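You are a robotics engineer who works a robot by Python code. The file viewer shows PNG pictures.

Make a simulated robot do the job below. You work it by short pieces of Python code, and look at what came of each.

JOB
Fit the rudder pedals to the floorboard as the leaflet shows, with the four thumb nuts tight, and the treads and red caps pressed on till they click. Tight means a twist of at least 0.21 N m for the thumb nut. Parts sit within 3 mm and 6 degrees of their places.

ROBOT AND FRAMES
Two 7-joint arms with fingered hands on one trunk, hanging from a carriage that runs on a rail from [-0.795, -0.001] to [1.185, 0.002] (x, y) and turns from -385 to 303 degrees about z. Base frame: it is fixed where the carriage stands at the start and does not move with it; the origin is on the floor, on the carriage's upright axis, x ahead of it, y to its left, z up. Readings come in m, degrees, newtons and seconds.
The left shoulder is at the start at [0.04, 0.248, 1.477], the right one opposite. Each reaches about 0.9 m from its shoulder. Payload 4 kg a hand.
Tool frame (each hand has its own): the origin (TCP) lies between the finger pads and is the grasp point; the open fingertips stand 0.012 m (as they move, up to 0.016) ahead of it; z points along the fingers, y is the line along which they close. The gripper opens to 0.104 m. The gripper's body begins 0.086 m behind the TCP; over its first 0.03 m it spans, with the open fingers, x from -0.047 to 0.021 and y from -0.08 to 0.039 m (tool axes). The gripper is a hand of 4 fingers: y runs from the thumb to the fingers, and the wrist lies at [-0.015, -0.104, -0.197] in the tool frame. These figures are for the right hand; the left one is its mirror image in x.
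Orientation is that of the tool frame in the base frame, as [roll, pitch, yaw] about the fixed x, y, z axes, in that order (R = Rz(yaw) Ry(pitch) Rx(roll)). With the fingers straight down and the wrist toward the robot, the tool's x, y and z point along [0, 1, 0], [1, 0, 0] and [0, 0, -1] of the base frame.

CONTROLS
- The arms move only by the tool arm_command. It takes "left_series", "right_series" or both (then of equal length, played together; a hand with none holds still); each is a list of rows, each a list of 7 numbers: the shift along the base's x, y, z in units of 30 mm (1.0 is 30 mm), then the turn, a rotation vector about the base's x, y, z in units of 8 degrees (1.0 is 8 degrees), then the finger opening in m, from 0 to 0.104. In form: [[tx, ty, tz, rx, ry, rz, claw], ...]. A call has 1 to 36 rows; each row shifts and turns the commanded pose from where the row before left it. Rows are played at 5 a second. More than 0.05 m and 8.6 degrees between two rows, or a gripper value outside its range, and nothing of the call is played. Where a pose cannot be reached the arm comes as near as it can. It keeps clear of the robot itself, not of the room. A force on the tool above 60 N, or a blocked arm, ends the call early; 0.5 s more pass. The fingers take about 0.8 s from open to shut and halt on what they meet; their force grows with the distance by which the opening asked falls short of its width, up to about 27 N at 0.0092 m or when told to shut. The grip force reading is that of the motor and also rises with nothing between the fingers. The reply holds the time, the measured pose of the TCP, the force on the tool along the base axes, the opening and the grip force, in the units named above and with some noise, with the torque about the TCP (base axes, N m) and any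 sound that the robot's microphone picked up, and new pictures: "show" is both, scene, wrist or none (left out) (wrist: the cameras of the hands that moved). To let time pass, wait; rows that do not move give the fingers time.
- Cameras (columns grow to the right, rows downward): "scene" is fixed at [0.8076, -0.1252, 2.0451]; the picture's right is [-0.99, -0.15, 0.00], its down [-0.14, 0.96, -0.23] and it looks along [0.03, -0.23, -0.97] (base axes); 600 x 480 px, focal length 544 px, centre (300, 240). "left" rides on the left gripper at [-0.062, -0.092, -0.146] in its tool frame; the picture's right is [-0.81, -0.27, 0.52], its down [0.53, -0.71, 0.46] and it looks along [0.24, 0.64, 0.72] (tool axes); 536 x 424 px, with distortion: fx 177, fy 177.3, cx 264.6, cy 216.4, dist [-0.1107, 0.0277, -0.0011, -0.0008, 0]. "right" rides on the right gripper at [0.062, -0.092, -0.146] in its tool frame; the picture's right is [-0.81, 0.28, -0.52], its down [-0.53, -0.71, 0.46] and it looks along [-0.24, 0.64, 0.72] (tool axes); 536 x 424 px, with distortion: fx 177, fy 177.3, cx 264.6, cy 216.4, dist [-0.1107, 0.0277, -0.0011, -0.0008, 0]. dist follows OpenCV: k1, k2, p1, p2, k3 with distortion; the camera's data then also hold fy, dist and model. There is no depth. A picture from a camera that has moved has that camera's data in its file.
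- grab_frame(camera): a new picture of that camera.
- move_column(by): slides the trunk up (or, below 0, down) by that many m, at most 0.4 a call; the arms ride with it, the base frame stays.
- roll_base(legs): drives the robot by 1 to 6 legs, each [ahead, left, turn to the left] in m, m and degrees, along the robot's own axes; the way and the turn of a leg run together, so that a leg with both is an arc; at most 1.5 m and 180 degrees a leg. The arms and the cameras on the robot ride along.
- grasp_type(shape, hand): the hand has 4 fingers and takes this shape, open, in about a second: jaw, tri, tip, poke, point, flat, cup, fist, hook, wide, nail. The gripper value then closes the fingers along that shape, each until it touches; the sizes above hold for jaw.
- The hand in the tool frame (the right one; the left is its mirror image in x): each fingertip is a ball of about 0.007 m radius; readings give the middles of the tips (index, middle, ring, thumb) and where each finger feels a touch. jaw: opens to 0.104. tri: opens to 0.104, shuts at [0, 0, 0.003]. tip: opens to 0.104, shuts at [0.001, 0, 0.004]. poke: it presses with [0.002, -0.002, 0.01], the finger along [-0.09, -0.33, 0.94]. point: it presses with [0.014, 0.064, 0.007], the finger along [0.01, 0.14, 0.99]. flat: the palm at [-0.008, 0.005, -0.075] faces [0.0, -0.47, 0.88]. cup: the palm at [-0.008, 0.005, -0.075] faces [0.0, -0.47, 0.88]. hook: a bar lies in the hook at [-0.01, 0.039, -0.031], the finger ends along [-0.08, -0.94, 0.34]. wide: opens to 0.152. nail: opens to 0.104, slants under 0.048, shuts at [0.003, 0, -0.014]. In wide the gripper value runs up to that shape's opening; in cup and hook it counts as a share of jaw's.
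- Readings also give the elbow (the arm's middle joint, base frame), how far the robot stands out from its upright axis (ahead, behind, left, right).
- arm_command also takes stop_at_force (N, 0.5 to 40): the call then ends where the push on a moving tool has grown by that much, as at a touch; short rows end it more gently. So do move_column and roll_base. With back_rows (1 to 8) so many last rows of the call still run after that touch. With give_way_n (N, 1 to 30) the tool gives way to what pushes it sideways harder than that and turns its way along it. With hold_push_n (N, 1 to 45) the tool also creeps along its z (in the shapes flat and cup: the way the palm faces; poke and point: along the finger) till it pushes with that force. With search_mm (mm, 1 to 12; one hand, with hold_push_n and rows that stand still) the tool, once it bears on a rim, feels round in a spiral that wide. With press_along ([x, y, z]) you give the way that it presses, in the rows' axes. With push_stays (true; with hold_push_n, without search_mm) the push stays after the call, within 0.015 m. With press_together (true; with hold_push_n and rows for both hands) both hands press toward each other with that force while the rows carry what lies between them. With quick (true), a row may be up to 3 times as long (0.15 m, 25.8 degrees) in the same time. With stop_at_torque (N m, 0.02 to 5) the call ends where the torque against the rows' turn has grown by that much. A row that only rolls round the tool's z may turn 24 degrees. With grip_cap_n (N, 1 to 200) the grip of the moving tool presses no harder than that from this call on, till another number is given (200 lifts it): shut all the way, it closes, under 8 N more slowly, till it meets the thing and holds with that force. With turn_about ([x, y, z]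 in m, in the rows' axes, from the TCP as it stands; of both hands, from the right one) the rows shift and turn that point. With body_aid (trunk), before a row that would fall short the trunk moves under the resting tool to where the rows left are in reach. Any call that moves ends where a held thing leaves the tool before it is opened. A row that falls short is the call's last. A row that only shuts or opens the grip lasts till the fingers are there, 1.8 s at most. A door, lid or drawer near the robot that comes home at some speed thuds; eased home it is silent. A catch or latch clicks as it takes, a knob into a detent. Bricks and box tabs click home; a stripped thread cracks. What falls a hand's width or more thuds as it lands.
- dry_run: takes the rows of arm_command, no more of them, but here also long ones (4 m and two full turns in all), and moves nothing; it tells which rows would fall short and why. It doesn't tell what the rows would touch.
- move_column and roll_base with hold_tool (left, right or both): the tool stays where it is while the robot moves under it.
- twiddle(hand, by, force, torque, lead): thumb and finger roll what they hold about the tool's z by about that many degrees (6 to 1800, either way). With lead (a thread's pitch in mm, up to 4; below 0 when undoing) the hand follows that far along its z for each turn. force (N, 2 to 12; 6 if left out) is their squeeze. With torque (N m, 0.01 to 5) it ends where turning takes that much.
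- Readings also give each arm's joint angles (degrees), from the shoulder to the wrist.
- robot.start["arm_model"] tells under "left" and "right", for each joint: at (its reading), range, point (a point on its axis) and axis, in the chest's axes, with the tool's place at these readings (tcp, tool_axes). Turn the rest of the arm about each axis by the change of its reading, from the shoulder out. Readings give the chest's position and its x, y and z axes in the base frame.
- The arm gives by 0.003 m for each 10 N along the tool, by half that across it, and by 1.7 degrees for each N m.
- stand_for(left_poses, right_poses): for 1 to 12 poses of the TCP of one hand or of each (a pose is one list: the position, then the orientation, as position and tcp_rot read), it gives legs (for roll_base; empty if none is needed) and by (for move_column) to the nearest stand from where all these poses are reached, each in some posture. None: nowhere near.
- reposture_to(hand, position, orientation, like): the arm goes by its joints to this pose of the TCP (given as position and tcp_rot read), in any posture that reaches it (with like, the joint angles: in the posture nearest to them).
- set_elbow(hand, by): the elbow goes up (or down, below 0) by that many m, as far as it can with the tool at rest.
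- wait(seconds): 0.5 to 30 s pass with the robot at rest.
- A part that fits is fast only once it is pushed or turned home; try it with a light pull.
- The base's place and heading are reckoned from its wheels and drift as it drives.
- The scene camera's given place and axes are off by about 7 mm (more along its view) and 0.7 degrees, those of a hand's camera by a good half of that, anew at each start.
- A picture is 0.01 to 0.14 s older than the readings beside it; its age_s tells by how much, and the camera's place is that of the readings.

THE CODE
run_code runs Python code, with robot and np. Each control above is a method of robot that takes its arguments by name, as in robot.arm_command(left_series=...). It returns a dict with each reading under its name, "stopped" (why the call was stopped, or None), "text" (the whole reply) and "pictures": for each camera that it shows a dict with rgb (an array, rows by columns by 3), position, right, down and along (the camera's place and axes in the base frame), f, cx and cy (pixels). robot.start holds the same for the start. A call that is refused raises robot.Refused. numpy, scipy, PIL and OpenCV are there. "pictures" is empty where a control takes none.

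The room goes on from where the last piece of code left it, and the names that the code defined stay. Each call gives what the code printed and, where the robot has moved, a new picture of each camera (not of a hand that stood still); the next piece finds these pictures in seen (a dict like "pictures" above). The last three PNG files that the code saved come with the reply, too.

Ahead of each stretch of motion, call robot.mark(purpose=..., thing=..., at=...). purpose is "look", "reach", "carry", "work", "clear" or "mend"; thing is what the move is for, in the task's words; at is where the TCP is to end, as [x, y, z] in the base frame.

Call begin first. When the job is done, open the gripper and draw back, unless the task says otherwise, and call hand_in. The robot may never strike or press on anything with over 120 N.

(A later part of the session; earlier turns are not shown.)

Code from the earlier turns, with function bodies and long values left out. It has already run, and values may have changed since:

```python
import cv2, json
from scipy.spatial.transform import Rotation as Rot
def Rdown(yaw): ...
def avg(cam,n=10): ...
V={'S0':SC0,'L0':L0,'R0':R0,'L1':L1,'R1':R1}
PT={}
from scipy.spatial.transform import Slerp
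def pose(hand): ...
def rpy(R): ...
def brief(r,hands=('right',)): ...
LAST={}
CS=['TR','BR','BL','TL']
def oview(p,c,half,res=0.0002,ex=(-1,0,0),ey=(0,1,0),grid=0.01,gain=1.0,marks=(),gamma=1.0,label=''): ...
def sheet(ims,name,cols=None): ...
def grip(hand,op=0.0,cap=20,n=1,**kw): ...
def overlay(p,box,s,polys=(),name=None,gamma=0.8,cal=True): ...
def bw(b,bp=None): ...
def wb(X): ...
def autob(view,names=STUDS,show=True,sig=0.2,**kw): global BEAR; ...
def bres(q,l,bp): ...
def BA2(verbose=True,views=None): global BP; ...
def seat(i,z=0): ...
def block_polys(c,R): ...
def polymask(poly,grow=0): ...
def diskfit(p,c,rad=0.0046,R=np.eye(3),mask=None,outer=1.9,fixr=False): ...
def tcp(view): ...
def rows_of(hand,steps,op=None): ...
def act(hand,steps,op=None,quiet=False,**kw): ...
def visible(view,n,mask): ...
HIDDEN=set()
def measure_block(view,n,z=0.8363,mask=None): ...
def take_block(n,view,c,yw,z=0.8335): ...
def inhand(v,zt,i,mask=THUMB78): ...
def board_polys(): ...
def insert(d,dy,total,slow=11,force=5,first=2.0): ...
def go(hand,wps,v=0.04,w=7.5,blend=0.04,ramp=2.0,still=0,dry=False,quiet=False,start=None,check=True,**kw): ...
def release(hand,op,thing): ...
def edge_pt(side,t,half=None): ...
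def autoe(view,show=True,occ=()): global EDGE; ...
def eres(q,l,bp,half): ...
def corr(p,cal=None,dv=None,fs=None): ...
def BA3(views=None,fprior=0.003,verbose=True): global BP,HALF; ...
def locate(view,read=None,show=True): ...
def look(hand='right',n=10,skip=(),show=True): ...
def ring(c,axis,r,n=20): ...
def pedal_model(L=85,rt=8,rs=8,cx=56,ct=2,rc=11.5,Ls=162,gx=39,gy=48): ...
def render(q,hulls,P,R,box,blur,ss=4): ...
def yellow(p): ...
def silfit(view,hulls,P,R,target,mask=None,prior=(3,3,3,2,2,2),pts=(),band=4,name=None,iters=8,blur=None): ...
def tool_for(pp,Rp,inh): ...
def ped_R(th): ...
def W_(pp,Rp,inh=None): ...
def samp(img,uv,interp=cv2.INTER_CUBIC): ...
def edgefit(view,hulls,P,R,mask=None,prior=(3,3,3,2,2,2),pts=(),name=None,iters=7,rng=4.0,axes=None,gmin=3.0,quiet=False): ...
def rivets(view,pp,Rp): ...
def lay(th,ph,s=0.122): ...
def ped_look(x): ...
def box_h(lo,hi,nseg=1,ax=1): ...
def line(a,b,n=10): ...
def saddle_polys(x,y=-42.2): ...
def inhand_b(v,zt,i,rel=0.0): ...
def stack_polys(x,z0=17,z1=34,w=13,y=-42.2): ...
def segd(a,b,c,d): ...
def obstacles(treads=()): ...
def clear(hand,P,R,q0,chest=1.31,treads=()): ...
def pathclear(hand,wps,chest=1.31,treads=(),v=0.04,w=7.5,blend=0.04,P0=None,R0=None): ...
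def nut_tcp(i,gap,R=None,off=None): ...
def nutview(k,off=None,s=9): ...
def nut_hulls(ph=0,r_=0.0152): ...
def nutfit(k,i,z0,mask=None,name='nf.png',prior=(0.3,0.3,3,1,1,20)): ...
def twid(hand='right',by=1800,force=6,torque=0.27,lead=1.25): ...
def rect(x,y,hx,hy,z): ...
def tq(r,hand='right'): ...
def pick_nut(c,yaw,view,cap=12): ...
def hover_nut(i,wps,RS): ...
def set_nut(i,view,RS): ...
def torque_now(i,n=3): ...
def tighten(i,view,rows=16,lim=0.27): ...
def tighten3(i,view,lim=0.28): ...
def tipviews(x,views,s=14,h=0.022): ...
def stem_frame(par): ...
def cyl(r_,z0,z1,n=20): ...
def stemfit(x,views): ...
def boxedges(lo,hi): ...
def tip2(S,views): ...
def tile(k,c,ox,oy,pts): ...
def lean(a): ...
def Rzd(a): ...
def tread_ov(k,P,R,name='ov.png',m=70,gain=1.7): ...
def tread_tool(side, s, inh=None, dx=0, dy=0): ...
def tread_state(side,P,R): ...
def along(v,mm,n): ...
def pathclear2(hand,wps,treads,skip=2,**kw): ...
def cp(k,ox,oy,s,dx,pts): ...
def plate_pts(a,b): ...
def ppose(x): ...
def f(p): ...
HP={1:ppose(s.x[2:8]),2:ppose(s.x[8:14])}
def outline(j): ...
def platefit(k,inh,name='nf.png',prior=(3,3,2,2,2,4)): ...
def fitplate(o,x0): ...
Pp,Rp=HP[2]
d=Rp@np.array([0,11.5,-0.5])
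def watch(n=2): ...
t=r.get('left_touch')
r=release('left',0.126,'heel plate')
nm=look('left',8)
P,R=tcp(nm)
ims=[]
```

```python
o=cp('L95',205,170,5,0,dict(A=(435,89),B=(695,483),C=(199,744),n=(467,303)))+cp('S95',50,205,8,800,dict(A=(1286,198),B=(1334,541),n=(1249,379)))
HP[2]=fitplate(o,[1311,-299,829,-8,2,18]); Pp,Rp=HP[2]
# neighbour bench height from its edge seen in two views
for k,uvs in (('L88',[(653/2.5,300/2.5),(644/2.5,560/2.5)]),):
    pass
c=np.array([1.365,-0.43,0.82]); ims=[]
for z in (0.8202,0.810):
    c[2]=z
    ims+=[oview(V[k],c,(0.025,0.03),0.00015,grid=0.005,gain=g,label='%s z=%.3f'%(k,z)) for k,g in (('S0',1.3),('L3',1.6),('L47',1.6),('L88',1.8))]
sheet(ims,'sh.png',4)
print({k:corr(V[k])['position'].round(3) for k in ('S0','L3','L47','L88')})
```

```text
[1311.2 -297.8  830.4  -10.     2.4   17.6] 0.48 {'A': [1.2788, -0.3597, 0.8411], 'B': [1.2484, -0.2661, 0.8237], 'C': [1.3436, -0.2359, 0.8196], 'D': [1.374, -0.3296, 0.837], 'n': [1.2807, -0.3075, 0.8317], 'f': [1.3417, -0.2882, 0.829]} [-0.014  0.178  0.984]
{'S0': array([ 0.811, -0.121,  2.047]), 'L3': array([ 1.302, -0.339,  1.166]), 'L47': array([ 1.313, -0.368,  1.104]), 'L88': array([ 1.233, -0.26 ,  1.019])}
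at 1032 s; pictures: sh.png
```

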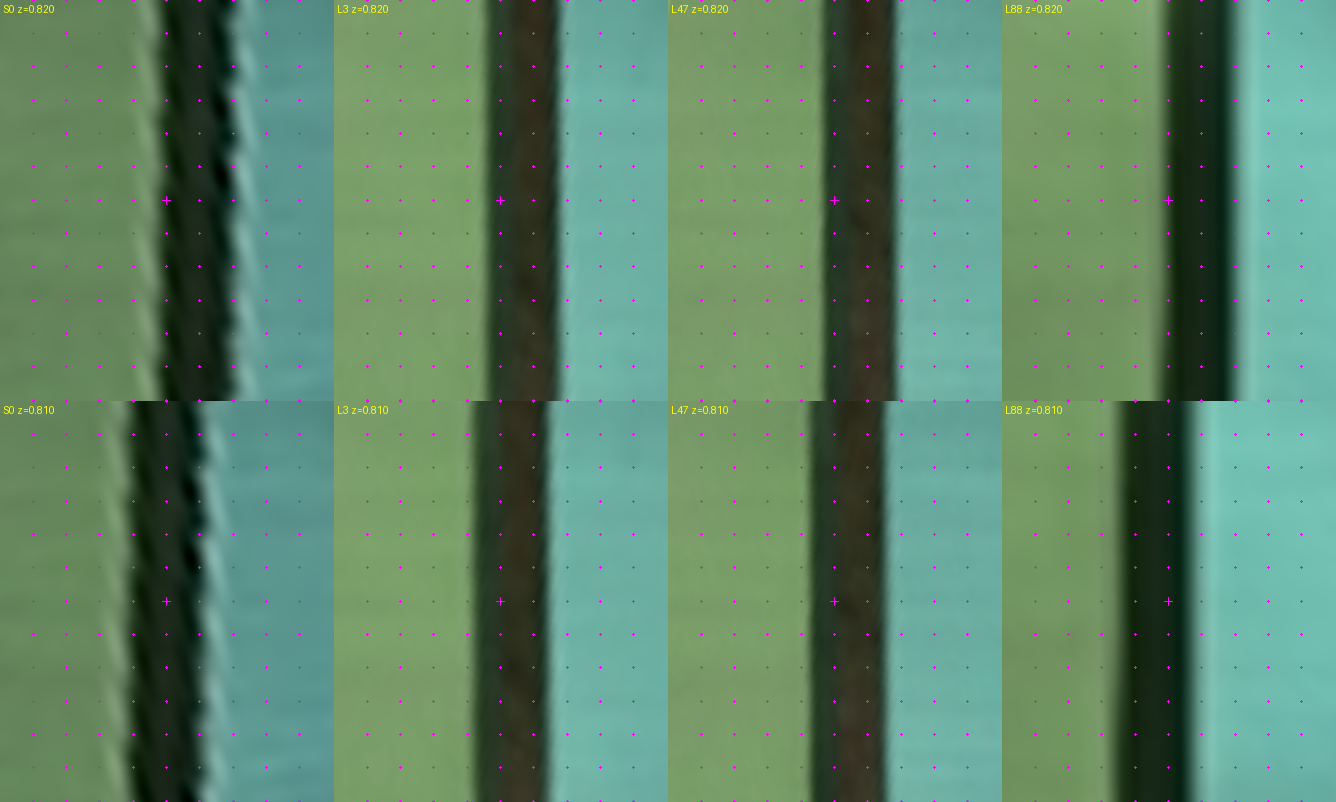

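```python
def eul(ax,a): return Rot.from_euler(ax,a,degrees=True).as_matrix()
Rg=Rp@eul('y',3)@eul('x',-6.5)@Rdown(0); c=Pp+Rp@np.array([0.004,-0.0015,-0.0047])
robot.mark(purpose='mend',thing='heel plate',at=c.tolist())
r=go('left',[(c,Rg,0.126)],v=0.003,w=2,ramp=1,start='L95',stop_at_force=4)
P,R=pose('left'); print(Rp.T@(P-Pp)*1000)
if not r['stopped']:
    r=grip('left',0.078,18,n=5)
    t=r.get('left_touch')
    if t and t[3] is not None and t[0] is not None:
        robot.mark(purpose='carry',thing='heel plate',at=[0.9315,-0.3505,0.85])
        r=act('left',[tuple(Rp[:,2]*2)]*3); watch(2); print(LAST['r']['left_fingertips'])
```

```text
t=1033.9 stopped=None
 left: pos [1.3147, -0.299, 0.8213] rot [162.4, 5.4, 17.3] F [-0.6, -0.3, 0.0] T [-0.01, -0.01, 0.0] open 0.1265 grip 0.1 q [-46.7, 12.2, 31.1, 115.8, 46.6, -24.7, -12.6]
   left joints allow a turn about the tool's z of: [20.0, -20.0]
 chest z 1.3075
[ 2.9408 -1.3531 -8.5223]
t=1035.7 stopped=None
 left: pos [1.3164, -0.2992, 0.8241] rot [162.8, 5.4, 17.3] F [0.0, 2.3, 5.1] T [0.25, 0.14, -0.01] open 0.096 grip 18.5 q [-46.7, 12.3, 31.4, 116.2, 46.5, -25.6, -12.2]
   left_mean force: [-0.09, 0.67, 2.29]
   left_touch: [[-0.0063, 0.0493, -0.0027], [0.0119, 0.0494, 0.0011], [0.0267, 0.0487, -0.001], [-0.0005, -0.0497, -0.0143]]
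   right_mean force: [0.04, -0.2, -0.08]
   left joints allow a turn about the tool's z of: [20.0, -20.0]
 chest z 1.3075
[[-0.0056, 0.0545, 0.0044], [0.0105, 0.052, 0.0039], [0.027, 0.0547, 0.0], [0.0002, -0.0597, 0.0026]]
t=1036.7 stopped=None
 left: pos [1.3148, -0.2978, 0.827] rot [162.5, 5.3, 17.4] F [0.7, -0.6, -1.1] T [-0.01, -0.02, 0.04] open 0.0984 grip 18.1 q [-47.1, 12.1, 31.7, 116.8, 46.5, -25.5, -12.2]
   left_touch: [[-0.0071, 0.0509, -0.0026], [0.0113, 0.0486, 0.0011], [0.0272, 0.0486, -0.0006], [-0.0011, -0.0502, -0.0133]]
   left joints allow a turn about the tool's z of: [20.0, -20.0]
 chest z 1.3075
1037.2 [1.3148, -0.2979, 0.827] F [-0.27, -0.16, -0.79] T [0.0, 0.0, -0.03] 0.0984 17.3 [[-0.0066, 0.0494, -0.0028], [0.011, 0.0494, 0.0006], [0.0276, 0.0491, -0.0007], [-0.0009, -0.0503, -0.0121]]
1037.7 [1.3147, -0.2979, 0.8274] F [0.03, -0.09, -0.84] T [0.08, 0.08, 0.0] 0.0945 17.5 [[-0.0071, 0.0494, -0.0011], [0.0108, 0.0488, 0.0008], [0.0279, 0.0492, -0.0007], [-0.0008, -0.0496, -0.0107]]
[[-0.0069, 0.056, 0.0036], [0.0116, 0.0534, 0.0041], [0.0285, 0.0541, 0.0006], [0.0006, -0.0604, 0.0013]]
at 1038 s; pictures: scene, left
```

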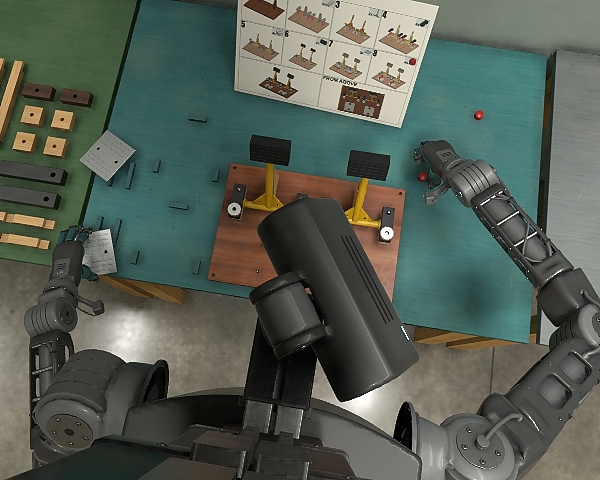

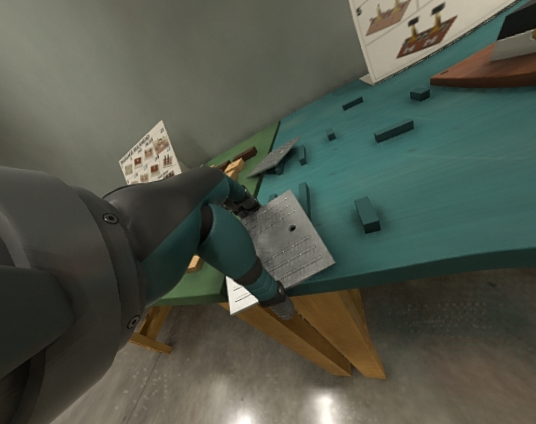

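```python
watch(2); print(LAST['r']['left_fingertips'])
```

```text
1038.2 [1.3144, -0.2975, 0.8266] F [-0.56, 0.48, 0.78] T [0.09, 0.05, 0.01] 0.0942 18.5 [[-0.0068, 0.0502, -0.002], [0.011, 0.0488, 0.0006], [0.0284, 0.0488, -0.0003], [-0.0011, -0.0501, -0.0099]]
1038.8 [1.3144, -0.2975, 0.8261] F [0.28, 0.37, 0.17] T [0.02, 0.06, 0.0] 0.0989 17.8 [[-0.0066, 0.0502, -0.0021], [0.0097, 0.0487, 0.0006], [0.0276, 0.0491, -0.0015], [-0.0005, -0.0502, -0.011]]
[[-0.0069, 0.056, 0.0036], [0.0116, 0.0534, 0.0041], [0.0285, 0.0541, 0.0006], [0.0, -0.0581, 0.0016]]
at 1039 s; pictures: scene, left
```

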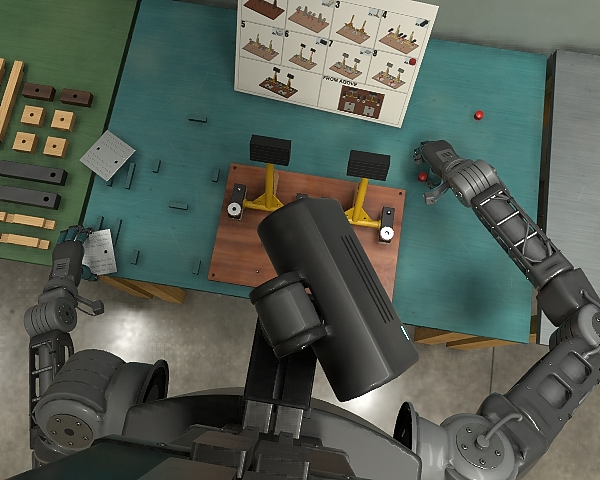

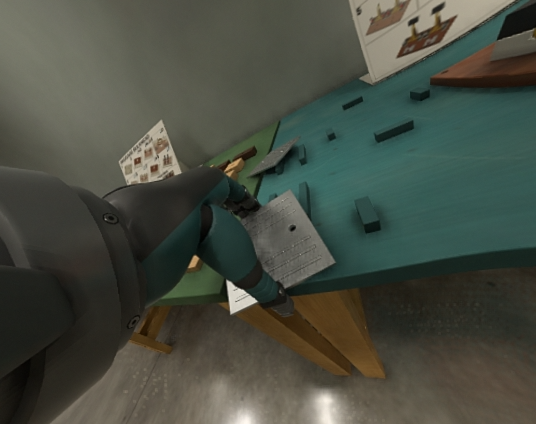

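```python
r=grip('left',0.078,200,n=3)
r=act('left',[tuple(Rp[:,2]*2)]*3); watch(3); print(LAST['r']['left_fingertips'])
```

```text
t=1039.4 stopped=None
 left: pos [1.3147, -0.2993, 0.8277] rot [162.5, 5.4, 17.5] F [0.2, 0.0, -0.3] T [-0.01, 0.04, -0.01] open 0.0978 grip 26.8 q [-47.1, 12.2, 31.7, 116.8, 46.5, -25.4, -12.2]
   left_mean force: [0.18, 0.06, -0.52]
   left_touch: [[-0.007, 0.0505, -0.0023], [0.0101, 0.0489, 0.0009], [0.0272, 0.0483, 0.0003], [-0.0007, -0.0499, -0.0106]]
   right_mean force: [0.17, -0.04, 0.06]
   left joints allow a turn about the tool's z of: [20.0, -20.0]
 chest z 1.3075
[[-0.0064, 0.054, 0.0027], [0.0105, 0.0514, 0.0034], [0.0273, 0.0532, -0.0005], [0.0, -0.0581, 0.0016]]
t=1040.5 stopped=None
 left: pos [1.3132, -0.2974, 0.8328] rot [162.4, 5.3, 17.3] F [0.6, 0.4, -1.0] T [0.0, -0.01, -0.02] open 0.0978 grip 27.1 q [-47.6, 11.9, 32.2, 117.9, 46.5, -26.0, -11.8]
   left_touch: [[-0.0064, 0.0493, -0.0033], [0.0112, 0.0494, 0.0006], [0.0264, 0.0493, 0.0005], [-0.0013, -0.0499, -0.0113]]
   left joints allow a turn about the tool's z of: [20.0, -20.0]
 chest z 1.3075
1041.0 [1.3132, -0.2973, 0.8327] F [-0.14, 0.22, -1.05] T [-0.03, 0.03, 0.01] 0.0978 26.6 [[-0.0074, 0.0495, -0.0034], [0.0107, 0.0494, 0.0009], [0.0274, 0.0488, 0.0008], [-0.0005, -0.0498, -0.0107]]
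1041.5 [1.3132, -0.2973, 0.8327] F [-0.19, -0.58, -1.04] T [0.02, -0.02, 0.0] 0.0978 26.6 [[-0.0068, 0.0504, -0.0036], [0.0114, 0.0493, 0.0007], [0.0266, 0.0483, 0.0008], [-0.0006, -0.0499, -0.0113]]
1042.0 [1.3132, -0.2973, 0.8327] F [0.23, -0.08, -1.02] T [0.0, -0.02, -0.02] 0.0978 27.1 [[-0.0071, 0.0507, -0.0037], [0.0109, 0.0489, 0.0013], [0.0266, 0.0493, -0.0003], [-0.0007, -0.0501, -0.0108]]
[[-0.0064, 0.054, 0.0027], [0.0105, 0.0514, 0.0034], [0.0273, 0.0532, -0.0005], [0.0, -0.0581, 0.0016]]
at 1042 s; pictures: scene, left
```

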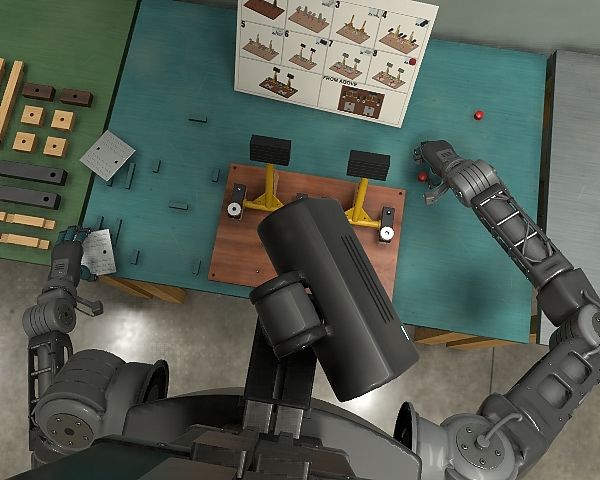

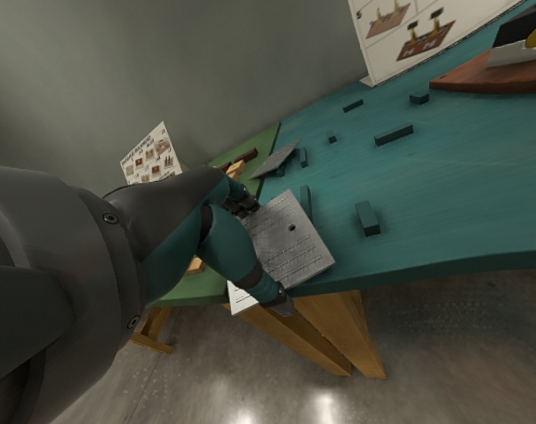

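```python
nm=look('left',10); P,R=tcp(nm); print(nm,P)
pm=np.zeros((424,536),np.uint8)
cv2.fillPoly(pm,[np.array([[0,0],[262,0],[262,190],[263,208],[247,224],[260,258],[272,275],[290,283],[299,322],[268,322],[256,301],[230,283],[0,283]])],1); pm=pm>0
PH=box_h((-50,-50,-3.5),(50,50,0),4,0)
inh0=(np.array([-0.004,-0.0005,-0.0068]),(eul('y',3)@eul('x',-5)@Rdown(0)).T)
INP=platefit(nm,inh0); INP=platefit(nm,INP)
Pp_,Rp_=P+R@INP[0],R@INP[1]; print(Pp_,rpy(Rp_))
for y in (-50,50): print([( (INP[0]+INP[1]@np.array([x,y,0])/1000)*1000).round(1) for x in (-3,15,32)])
```

```text
L96 dv [-0.88  0.18 -1.1 ] [ 0.01 -0.01 -0.  ] sd [0.63 0.48 0.38] res {} {} edges 2 0.16
L96 [ 1.3136 -0.2972  0.8325]
hole -1 [-36.   -0.6  -5.1] [  6.48 -80.71   0.1 ]
fit [-0.03 -1.71 -2.03 -1.84 -1.89  1.16] sd [0.06 0.16 0.18 0.23 0.33 0.11] mad 0.17 bias 0.01 n 198
L96 plate in tool [-3.92  1.02 -4.63] [ 3.12 -4.93  0.89]
hole -1 [-35.5   1.5  -1.9] [  6.55 -80.41   0.1 ]
fit [-0.    0.13  0.15 -0.02  0.11  0.  ] sd [0.06 0.14 0.18 0.26 0.36 0.11] mad 0.17 bias 0.0 n 198
L96 plate in tool [-3.94  0.9  -4.79] [ 3.1  -4.82  0.9 ]
[ 1.3101 -0.2977  0.8377] [-14.35   0.93  19.47]
[array([-6. , 50.9, -1.9]), array([11.9, 50.6, -3.4]), array([28.8, 50.4, -4.8])]
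[array([ -7.8, -49. ,  -7.2]), array([ 10.1, -49.2,  -8.7]), array([ 27.1, -49.4, -10.2])]
at 1042 s; pictures: nf.png
```

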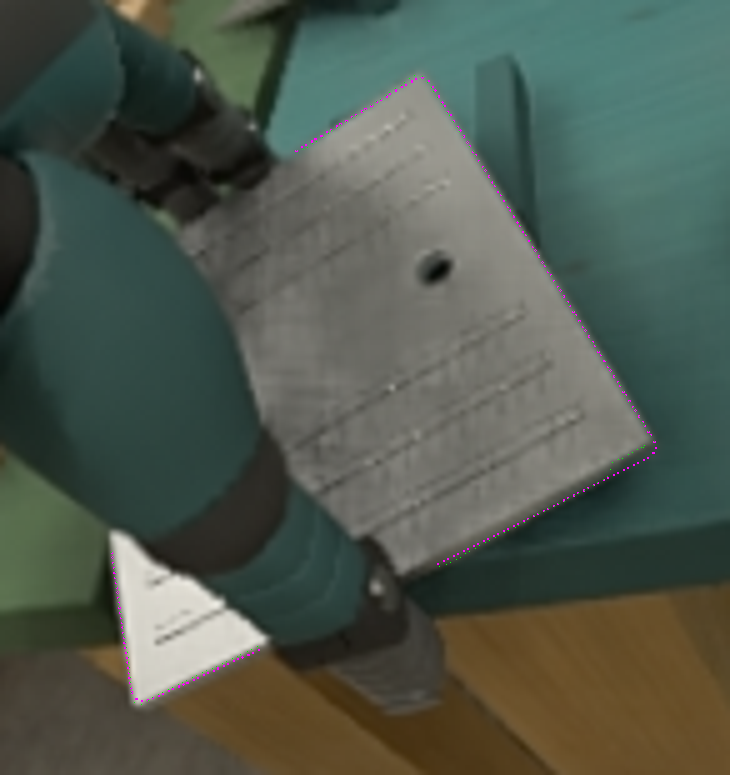

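```python
PH=box_h((-50,-50,-0.2),(50,50,0),4,0)
def showinh(I):
    for y in (-50,50): print([((I[0]+I[1]@np.array([x,y,0])/1000)*1000).round(1) for x in (-3,15,32)])
INP=platefit(nm,inh0); INP=platefit(nm,INP); showinh(INP)
for k in ('L92','L94'):
    I=platefit(k,(np.array([-0.0077,-0.002,-0.004]),Rdown(0).T),name=None); I=platefit(k,I,name=None); showinh(I)
```

```text
hole -1 [-36.   -0.6  -5.1] [  6.48 -80.71   0.1 ]
fit [ 0.06 -0.64 -1.27 -0.33  0.27  1.33] sd [0.07 0.16 0.18 0.2  0.29 0.12] mad 0.09 bias 0.01 n 197
L96 plate in tool [-3.87  0.03 -5.48] [ 4.63 -2.79  1.2 ]
hole -1 [-35.8   0.1  -3.9] [  6.53 -80.62   0.1 ]
fit [-0.    0.02  0.03 -0.01 -0.01 -0.01] sd [0.06 0.17 0.17 0.21 0.31 0.11] mad 0.09 bias -0.0 n 197
L96 plate in tool [-3.87  0.01 -5.51] [ 4.62 -2.79  1.2 ]
[array([-5.7, 49.9, -1.4]), array([12.2, 49.6, -2.3]), array([29.2, 49.2, -3.1])]
[array([ -8. , -49.8,  -9.4]), array([ 10. , -50.1, -10.3]), array([ 26.9, -50.4, -11.1])]
hole -1 [-39.8  -3.4  -4. ] [  6.33 -93.43   0.08]
fit [-0.1   0.79  0.4  -2.06 -2.09  0.26] sd [0.07 0.13 0.19 0.26 0.33 0.1 ] mad 0.08 bias 0.01 n 205
L92 plate in tool [-7.8  -2.79 -4.4 ] [-2.06 -2.09  0.26]
hole -1 [-39.7  -2.9  -3.2] [  6.3  -92.87   0.08]
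fit [ 0.   -0.05 -0.08 -0.04 -0.07 -0.  ] sd [0.06 0.11 0.17 0.23 0.28 0.1 ] mad 0.08 bias 0.01 n 205
L92 plate in tool [-7.79 -2.73 -4.32] [-2.1  -2.16  0.26]
[array([-10.6,  47.2,  -6. ]), array([ 7.4, 47.2, -6.7]), array([24.4, 47.1, -7.4])]
[array([-11. , -52.7,  -2.4]), array([  7. , -52.8,  -3.1]), array([ 24. , -52.9,  -3.7])]
hole -1 [-38.9  -2.8  -4. ] [  6.7  -94.65   0.08]
fit [ 0.77 -0.09 -1.12 -5.59 -0.13  0.5 ] sd [0.07 0.14 0.19 0.32 0.37 0.1 ] mad 0.1 bias -0.0 n 199
L94 plate in tool [-6.93 -1.91 -2.88] [-5.59 -0.13  0.5 ]
hole -1 [-38.7  -1.9  -2.8] [  6.6  -93.63   0.08]
fit [ 0.03 -0.04 -0.11 -0.08 -0.06 -0.02] sd [0.06 0.1  0.18 0.35 0.43 0.11] mad 0.1 bias 0.01 n 199
L94 plate in tool [-6.9  -1.86 -2.77] [-5.67 -0.19  0.48]
[array([-9.5, 47.9, -7.7]), array([ 8.5, 47.8, -7.8]), array([25.5, 47.6, -7.8])]
[array([-10.3, -51.6,   2.2]), array([  7.7, -51.7,   2.1]), array([ 24.7, -51.9,   2.1])]
at 1042 s; pictures: nf.png
```

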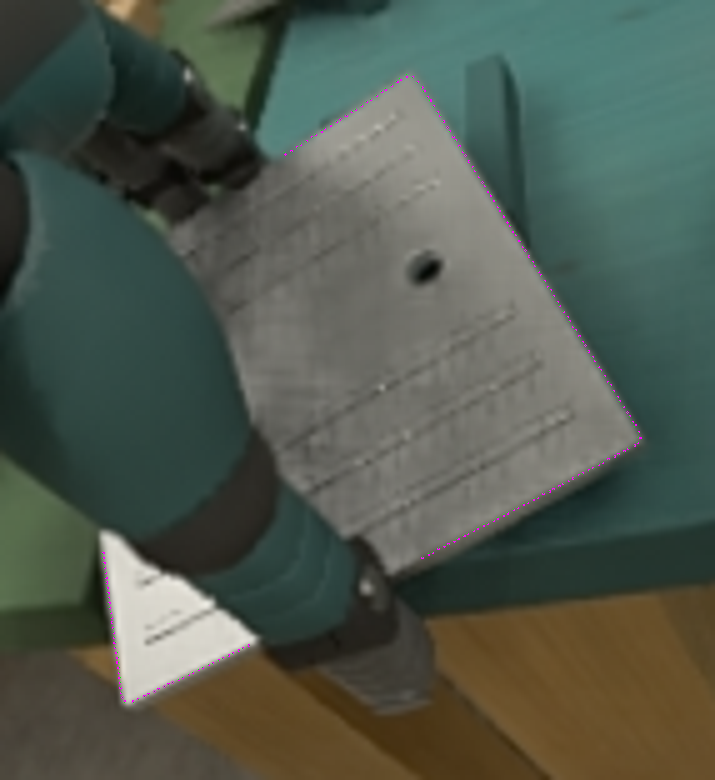

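```python
def plate_tool(side,h,tilt,inh=None,yaw=-90):
    # h: height of the plate's top centre over the board (m); tilt: thumb side up, degrees
    inh=INP if inh is None else inh
    Rpl=Rzd(yaw+0.09)@eul('x',tilt); Ppl=bw([100 if side=='L' else -100,75.8,0])+[0,0,h]
    Rt_=Rpl@inh[1].T; return Ppl-Rt_@inh[0],Rt_
hv,Rh=plate_tool('R',0.023,5.2)
P,R=pose('left'); sl=Slerp([0,1],Rot.from_matrix(np.array([R,Rh])))
wps=[(P+[0,-0.004,0.03],None,None),([1.25,-0.33,0.885],sl(0.15).as_matrix(),None),([0.76,-0.347,0.885],sl(0.97).as_matrix(),None),(hv+[0,0,0.015],Rh,None),(hv,Rh,None)]
pathclear2('left',wps,('L','R'),blend=0.025,v=0.03,w=6)
robot.mark(purpose='carry',thing='heel plate',at=hv.tolist())
r=go('left',wps,v=0.03,w=6,blend=0.025,ramp=3)
HIDDEN|={'pinR1','pinR2'}
nm=look('left',10); P,R=tcp(nm); print(nm,P,hv,rpy(R),rpy(Rh))
INP=platefit(nm,INP); showinh(INP)
def plate_state(side,P,R,inh=None):
    inh=INP if inh is None else inh
    out=[]
    for sx in (-1,1):
        h=wb(P+R@(inh[0]+inh[1]@np.array([sx*0.032,0,-0.004]))); pin=np.array([100 if side=='L' else -100,107.8 if h[1]>75.8 else 43.8,0]); out.append(h-pin)
    print('holes (underside) vs pins, mm',np.round(out,1).tolist(),'plate rpy',rpy(R@inh[1])); return np.array(out)
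plate_state('R',P,R)
overlay(V[nm],(0,0,536,424),2.5,[PT[k] for k in PT if k[:3]=='pin' or k in CS],'ov.png')
```

```text
['391 cam/stemL j22', '386 knuck/treadL j21', '361 knuck/treadL j19', '333 knuck/treadL j17', '305 knuck/treadL j16', '279 knuck/treadL j14', '249 fing/stemL j12', '219 fing/stemL j11', '190 fing/stemL j10', '163 fing/stemL j9', '138 fing/stemL j9', '117 fing/stemL j9', '101 fing/stemL j10', '93 fing/stemL j11', '93 fing/stemL j12', '102 fing/stemL j14', '110 knuck/stemL j17', '119 neck/stemL j20', '114 fing/stemR j24', '105 fing/stemR j29', '98 knuck/stemR j34', '89 knuck/stemR j40', '81 knuck/stemR j43', '78 knuck/stemR j43']
t=1047.3 stopped=None
 left: pos [0.7318, -0.3541, 0.8483] rot [-179.4, 2.8, -91.1] F [-0.3, 0.0, -1.1] T [0.02, 0.0, 0.01] open 0.0984 grip 27.6 q [20.2, 12.0, -53.1, 98.2, 47.2, -72.3, -36.9]
   left_touch: [[-0.007, 0.0498, -0.0022], [0.0107, 0.0484, 0.001], [0.0283, 0.0489, 0.0001], [-0.0016, -0.0499, -0.0099]]
   left joints allow a turn about the tool's z of: [160.0, -90.0]
 chest z 1.3057
L97 dv [-0.93  0.75 -0.12] [ 0.01  0.   -0.03] sd [0.41 0.14 0.24] res {'BR': [0.7, -0.0]} {} edges 14 0.16
L97 [ 0.7321 -0.3538  0.8483] [ 0.7314 -0.3542  0.8479] [-179.41    2.63  -91.16] [-179.44    2.85  -90.96]
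hole -1 [-36.1  -1.   -4. ] [   7.12 -154.33    0.05]
fit [-0.14  0.11 -0.47  0.23 -1.95 -0.34] sd [0.06 0.11 0.15 0.17 0.3  0.1 ] mad 0.06 bias -0.0 n 199
L97 plate in tool [-3.99 -0.14 -5.05] [ 4.87 -4.73  0.78]
[array([-6.1, 49.7, -0.6]), array([11.8, 49.5, -2.1]), array([28.8, 49.4, -3.5])]
[array([ -7.8, -49.9,  -9. ]), array([ 10.1, -50.1, -10.5]), array([ 27. , -50.3, -11.9])]
holes (underside) vs pins, mm [[1.7, 0.4, 17.7], [0.9, 0.5, 20.1]] plate rpy [  5.47  -2.14 -90.63]
at 1047 s; pictures: scene, left, nf.png, ov.png
```

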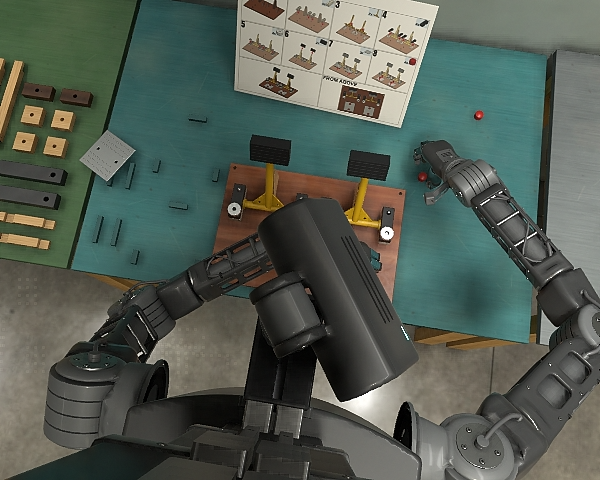

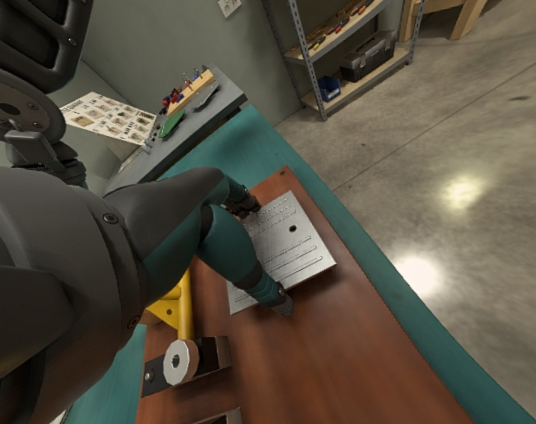

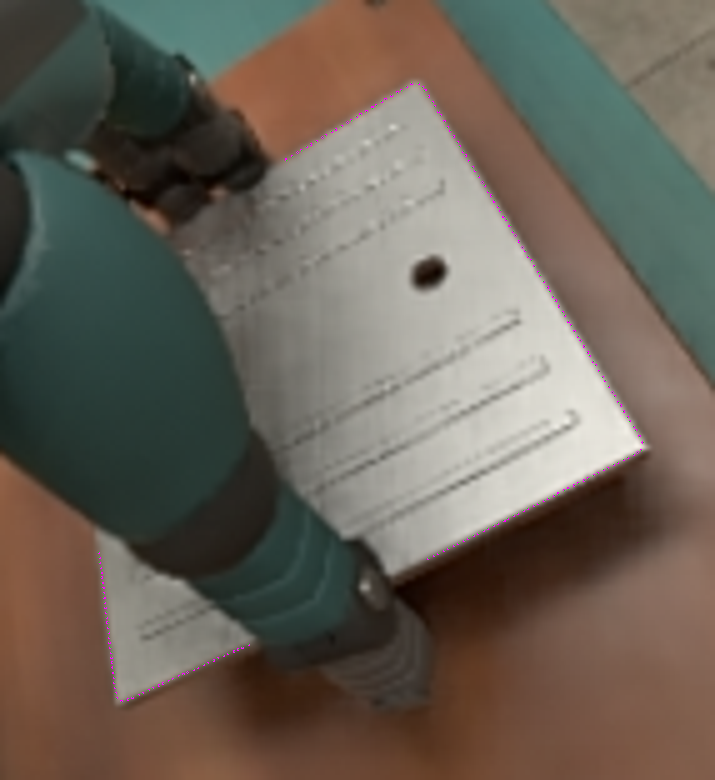

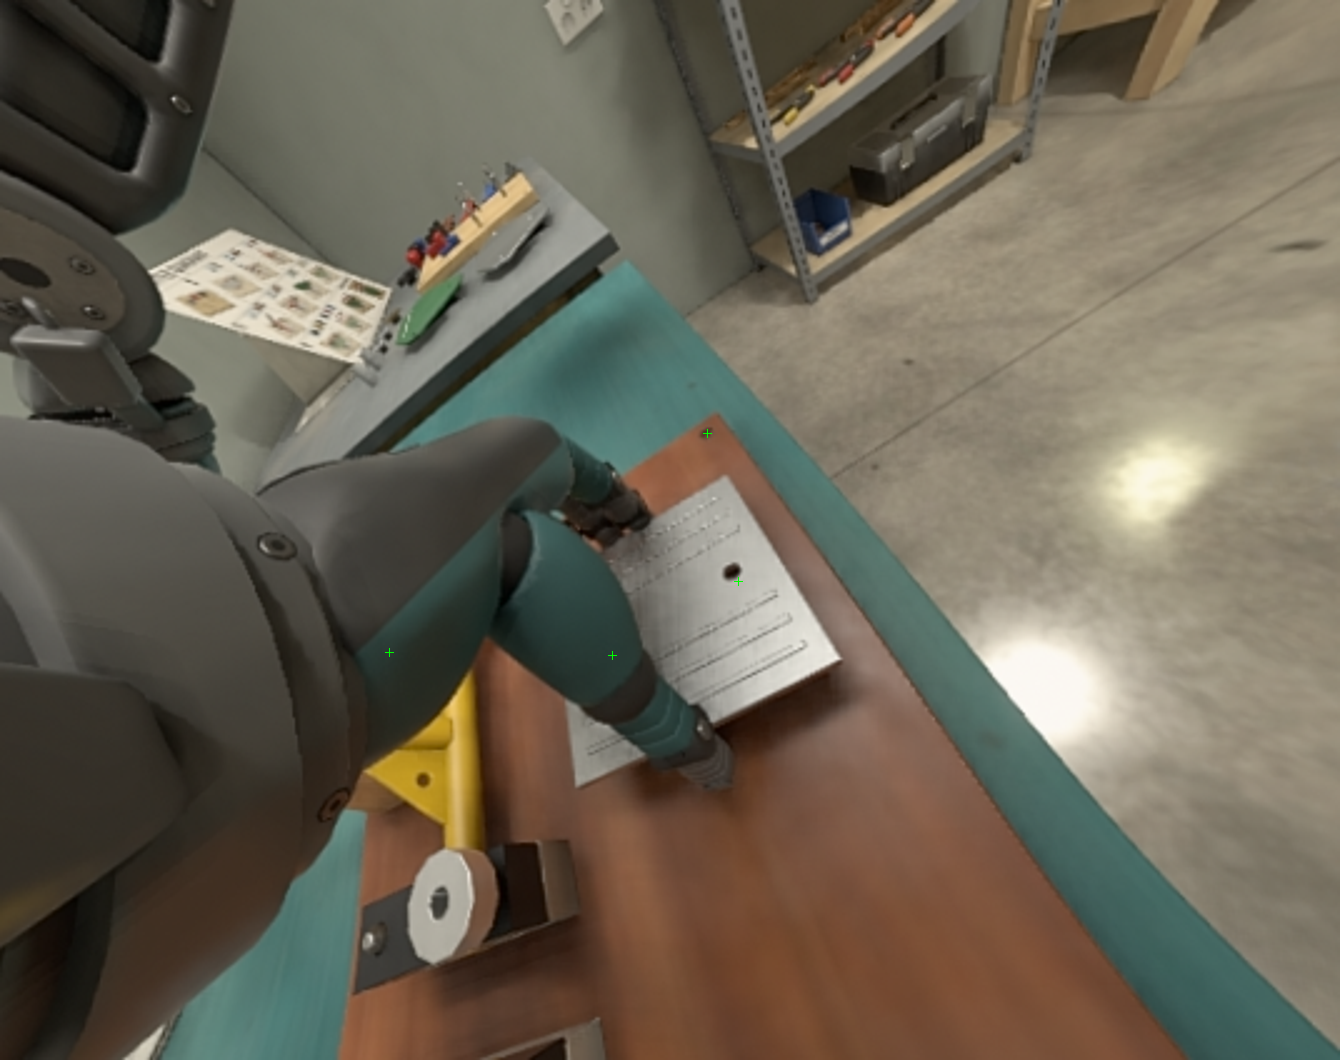

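```python
p1,Rh=plate_tool('R',0.0215,5.2); p2,_=plate_tool('R',0.012,5.2)
robot.mark(purpose='carry',thing='heel plate',at=plate_tool('R',0.0155,5.2)[0].tolist())
r=go('left',[(p1,Rh,None),(p2,Rh,None)],v=0.0015,w=1,ramp=1,blend=0.001,start='L97',stop_at_force=3)
nm=look('left',8); P,R=tcp(nm); print(nm,P)
INP=platefit(nm,INP); showinh(INP); plate_state('R',P,R)
overlay(V[nm],(270,205,315,250),14,[PT['pinR2']],'ov.png')
```

```text
t=1049.2 stopped=stopped in row 7 (left hand): the force on the tool changed by as much as was asked; the commanded pose now lies on the row's line, as far along as the tool got
 left: pos [0.7311, -0.3543, 0.8449] rot [180.0, 4.6, -90.2] F [0.1, -0.7, 0.9] T [-0.02, 0.09, -0.01] open 0.0977 grip 26.8 q [20.2, 11.4, -52.4, 96.6, 48.5, -72.2, -36.7]
   left_touch: [[-0.0065, 0.0492, -0.0015], [0.0108, 0.0494, 0.003], [0.0279, 0.0485, -0.0012], [-0.0004, -0.0506, -0.0112]]
   left joints allow a turn about the tool's z of: [160.0, -90.0]
   stopped in row 7 (left hand): the force on the tool changed by as much as was asked; the commanded pose now lies on the row's line, as far along as the tool got
 chest z 1.3057
L98 dv [-0.05 -0.71 -0.46] [-0.01  0.   -0.01] sd [0.36 0.14 0.23] res {'BR': [0.3, 0.0]} {} edges 14 0.11
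L98 [ 0.7312 -0.3549  0.8454]
hole -1 [-35.8  -0.4  -2.5] [   7.17 -153.79    0.06]
fit [ 0.16  0.55  0.07 -0.12  0.1  -0.06] sd [0.06 0.13 0.16 0.2  0.29 0.12] mad 0.07 bias -0.03 n 200
L98 plate in tool [-3.85 -0.68 -5.18] [ 4.76 -4.63  0.72]
[array([-6. , 49.2, -0.8]), array([11.9, 49. , -2.3]), array([28.8, 48.9, -3.7])]
[array([ -7.6, -50.5,  -9.1]), array([ 10.3, -50.6, -10.5]), array([ 27.3, -50.8, -11.9])]
holes (underside) vs pins, mm [[0.6, -0.9, 16.3], [0.9, -0.9, 16.3]] plate rpy [  4.76   0.03 -89.64]
at 1049 s; pictures: scene, left, nf.png, ov.png
```

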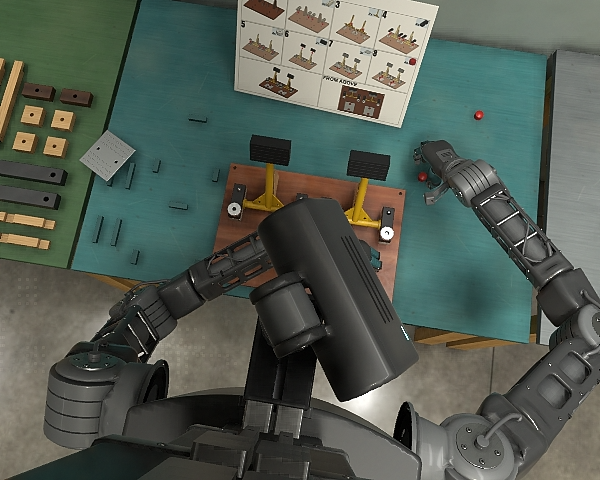

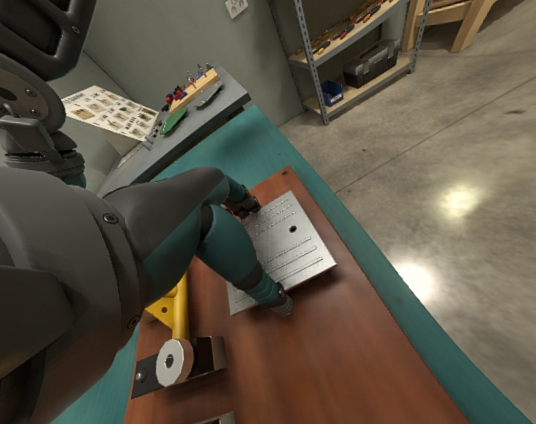

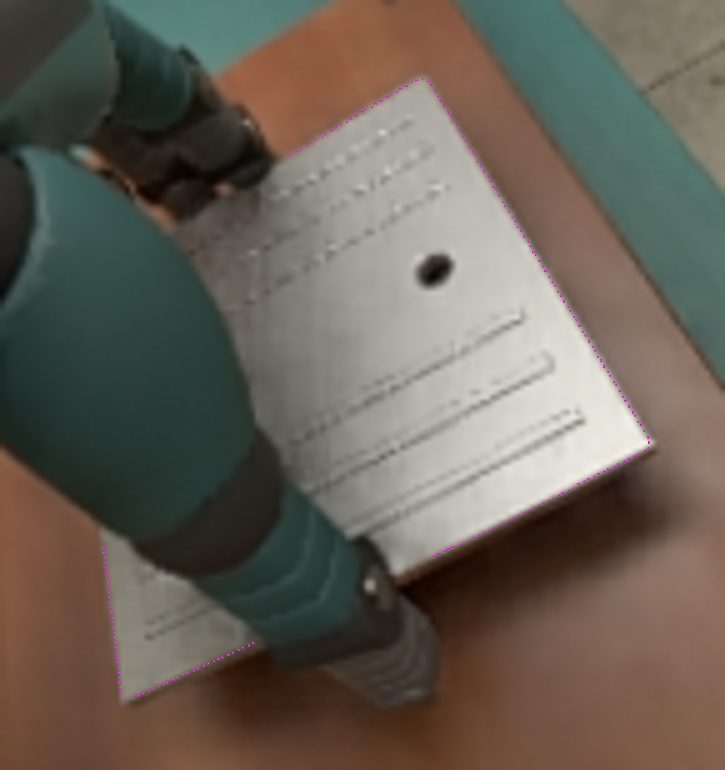

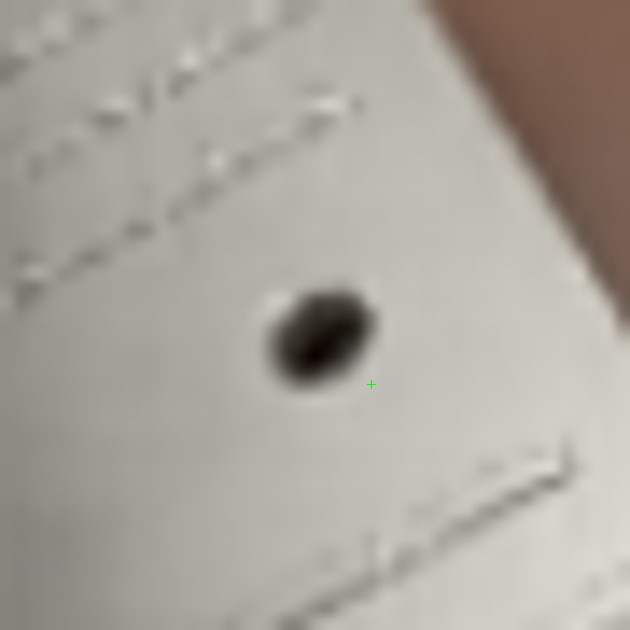

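```python
import inspect
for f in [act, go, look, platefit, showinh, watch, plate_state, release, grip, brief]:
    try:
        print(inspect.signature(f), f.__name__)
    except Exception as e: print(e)
v=look('left',4); print(v)
print(LAST['r']['text'])
from PIL import Image
img=V[v]['rgb']
Image.fromarray(np.clip(img,0,255).astype(np.uint8)).resize((1072,848),Image.LANCZOS).save('l.png')
s=robot.grab_frame(camera='scene')
Image.fromarray(s['pictures']['scene']['rgb']).resize((1200,960),Image.LANCZOS).save('s.png')
```

```text
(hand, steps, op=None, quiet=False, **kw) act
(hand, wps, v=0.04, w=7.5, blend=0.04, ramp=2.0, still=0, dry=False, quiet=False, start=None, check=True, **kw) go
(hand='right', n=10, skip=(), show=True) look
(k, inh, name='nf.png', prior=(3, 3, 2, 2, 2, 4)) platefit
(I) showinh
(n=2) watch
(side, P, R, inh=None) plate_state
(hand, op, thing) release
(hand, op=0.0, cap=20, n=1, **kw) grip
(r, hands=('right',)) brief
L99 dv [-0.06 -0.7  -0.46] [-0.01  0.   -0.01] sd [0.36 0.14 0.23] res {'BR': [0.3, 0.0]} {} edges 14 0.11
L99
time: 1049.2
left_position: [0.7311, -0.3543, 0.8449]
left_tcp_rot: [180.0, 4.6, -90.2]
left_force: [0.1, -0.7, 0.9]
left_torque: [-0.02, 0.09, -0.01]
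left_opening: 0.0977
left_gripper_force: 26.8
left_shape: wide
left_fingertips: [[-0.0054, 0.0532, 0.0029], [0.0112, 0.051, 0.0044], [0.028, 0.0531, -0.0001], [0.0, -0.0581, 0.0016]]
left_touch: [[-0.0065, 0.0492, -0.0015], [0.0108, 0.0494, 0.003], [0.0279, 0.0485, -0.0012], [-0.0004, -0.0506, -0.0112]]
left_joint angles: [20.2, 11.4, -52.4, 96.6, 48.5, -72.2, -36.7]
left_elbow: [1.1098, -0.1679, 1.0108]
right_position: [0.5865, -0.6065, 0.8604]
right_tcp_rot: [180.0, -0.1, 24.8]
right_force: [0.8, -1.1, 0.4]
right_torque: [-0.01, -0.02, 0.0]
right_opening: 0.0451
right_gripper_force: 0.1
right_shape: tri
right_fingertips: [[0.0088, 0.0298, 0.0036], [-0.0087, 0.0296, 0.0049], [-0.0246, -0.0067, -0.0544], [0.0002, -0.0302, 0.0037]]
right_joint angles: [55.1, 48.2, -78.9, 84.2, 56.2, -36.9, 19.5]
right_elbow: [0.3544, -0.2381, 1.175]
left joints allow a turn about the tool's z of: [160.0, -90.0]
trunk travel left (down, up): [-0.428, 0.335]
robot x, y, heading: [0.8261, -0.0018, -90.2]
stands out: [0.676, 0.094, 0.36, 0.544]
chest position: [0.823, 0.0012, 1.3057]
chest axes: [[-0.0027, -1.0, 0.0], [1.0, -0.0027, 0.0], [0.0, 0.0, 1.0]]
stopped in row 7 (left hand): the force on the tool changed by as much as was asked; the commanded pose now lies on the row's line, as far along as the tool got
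at 1049 s; pictures: l.png, s.png
```

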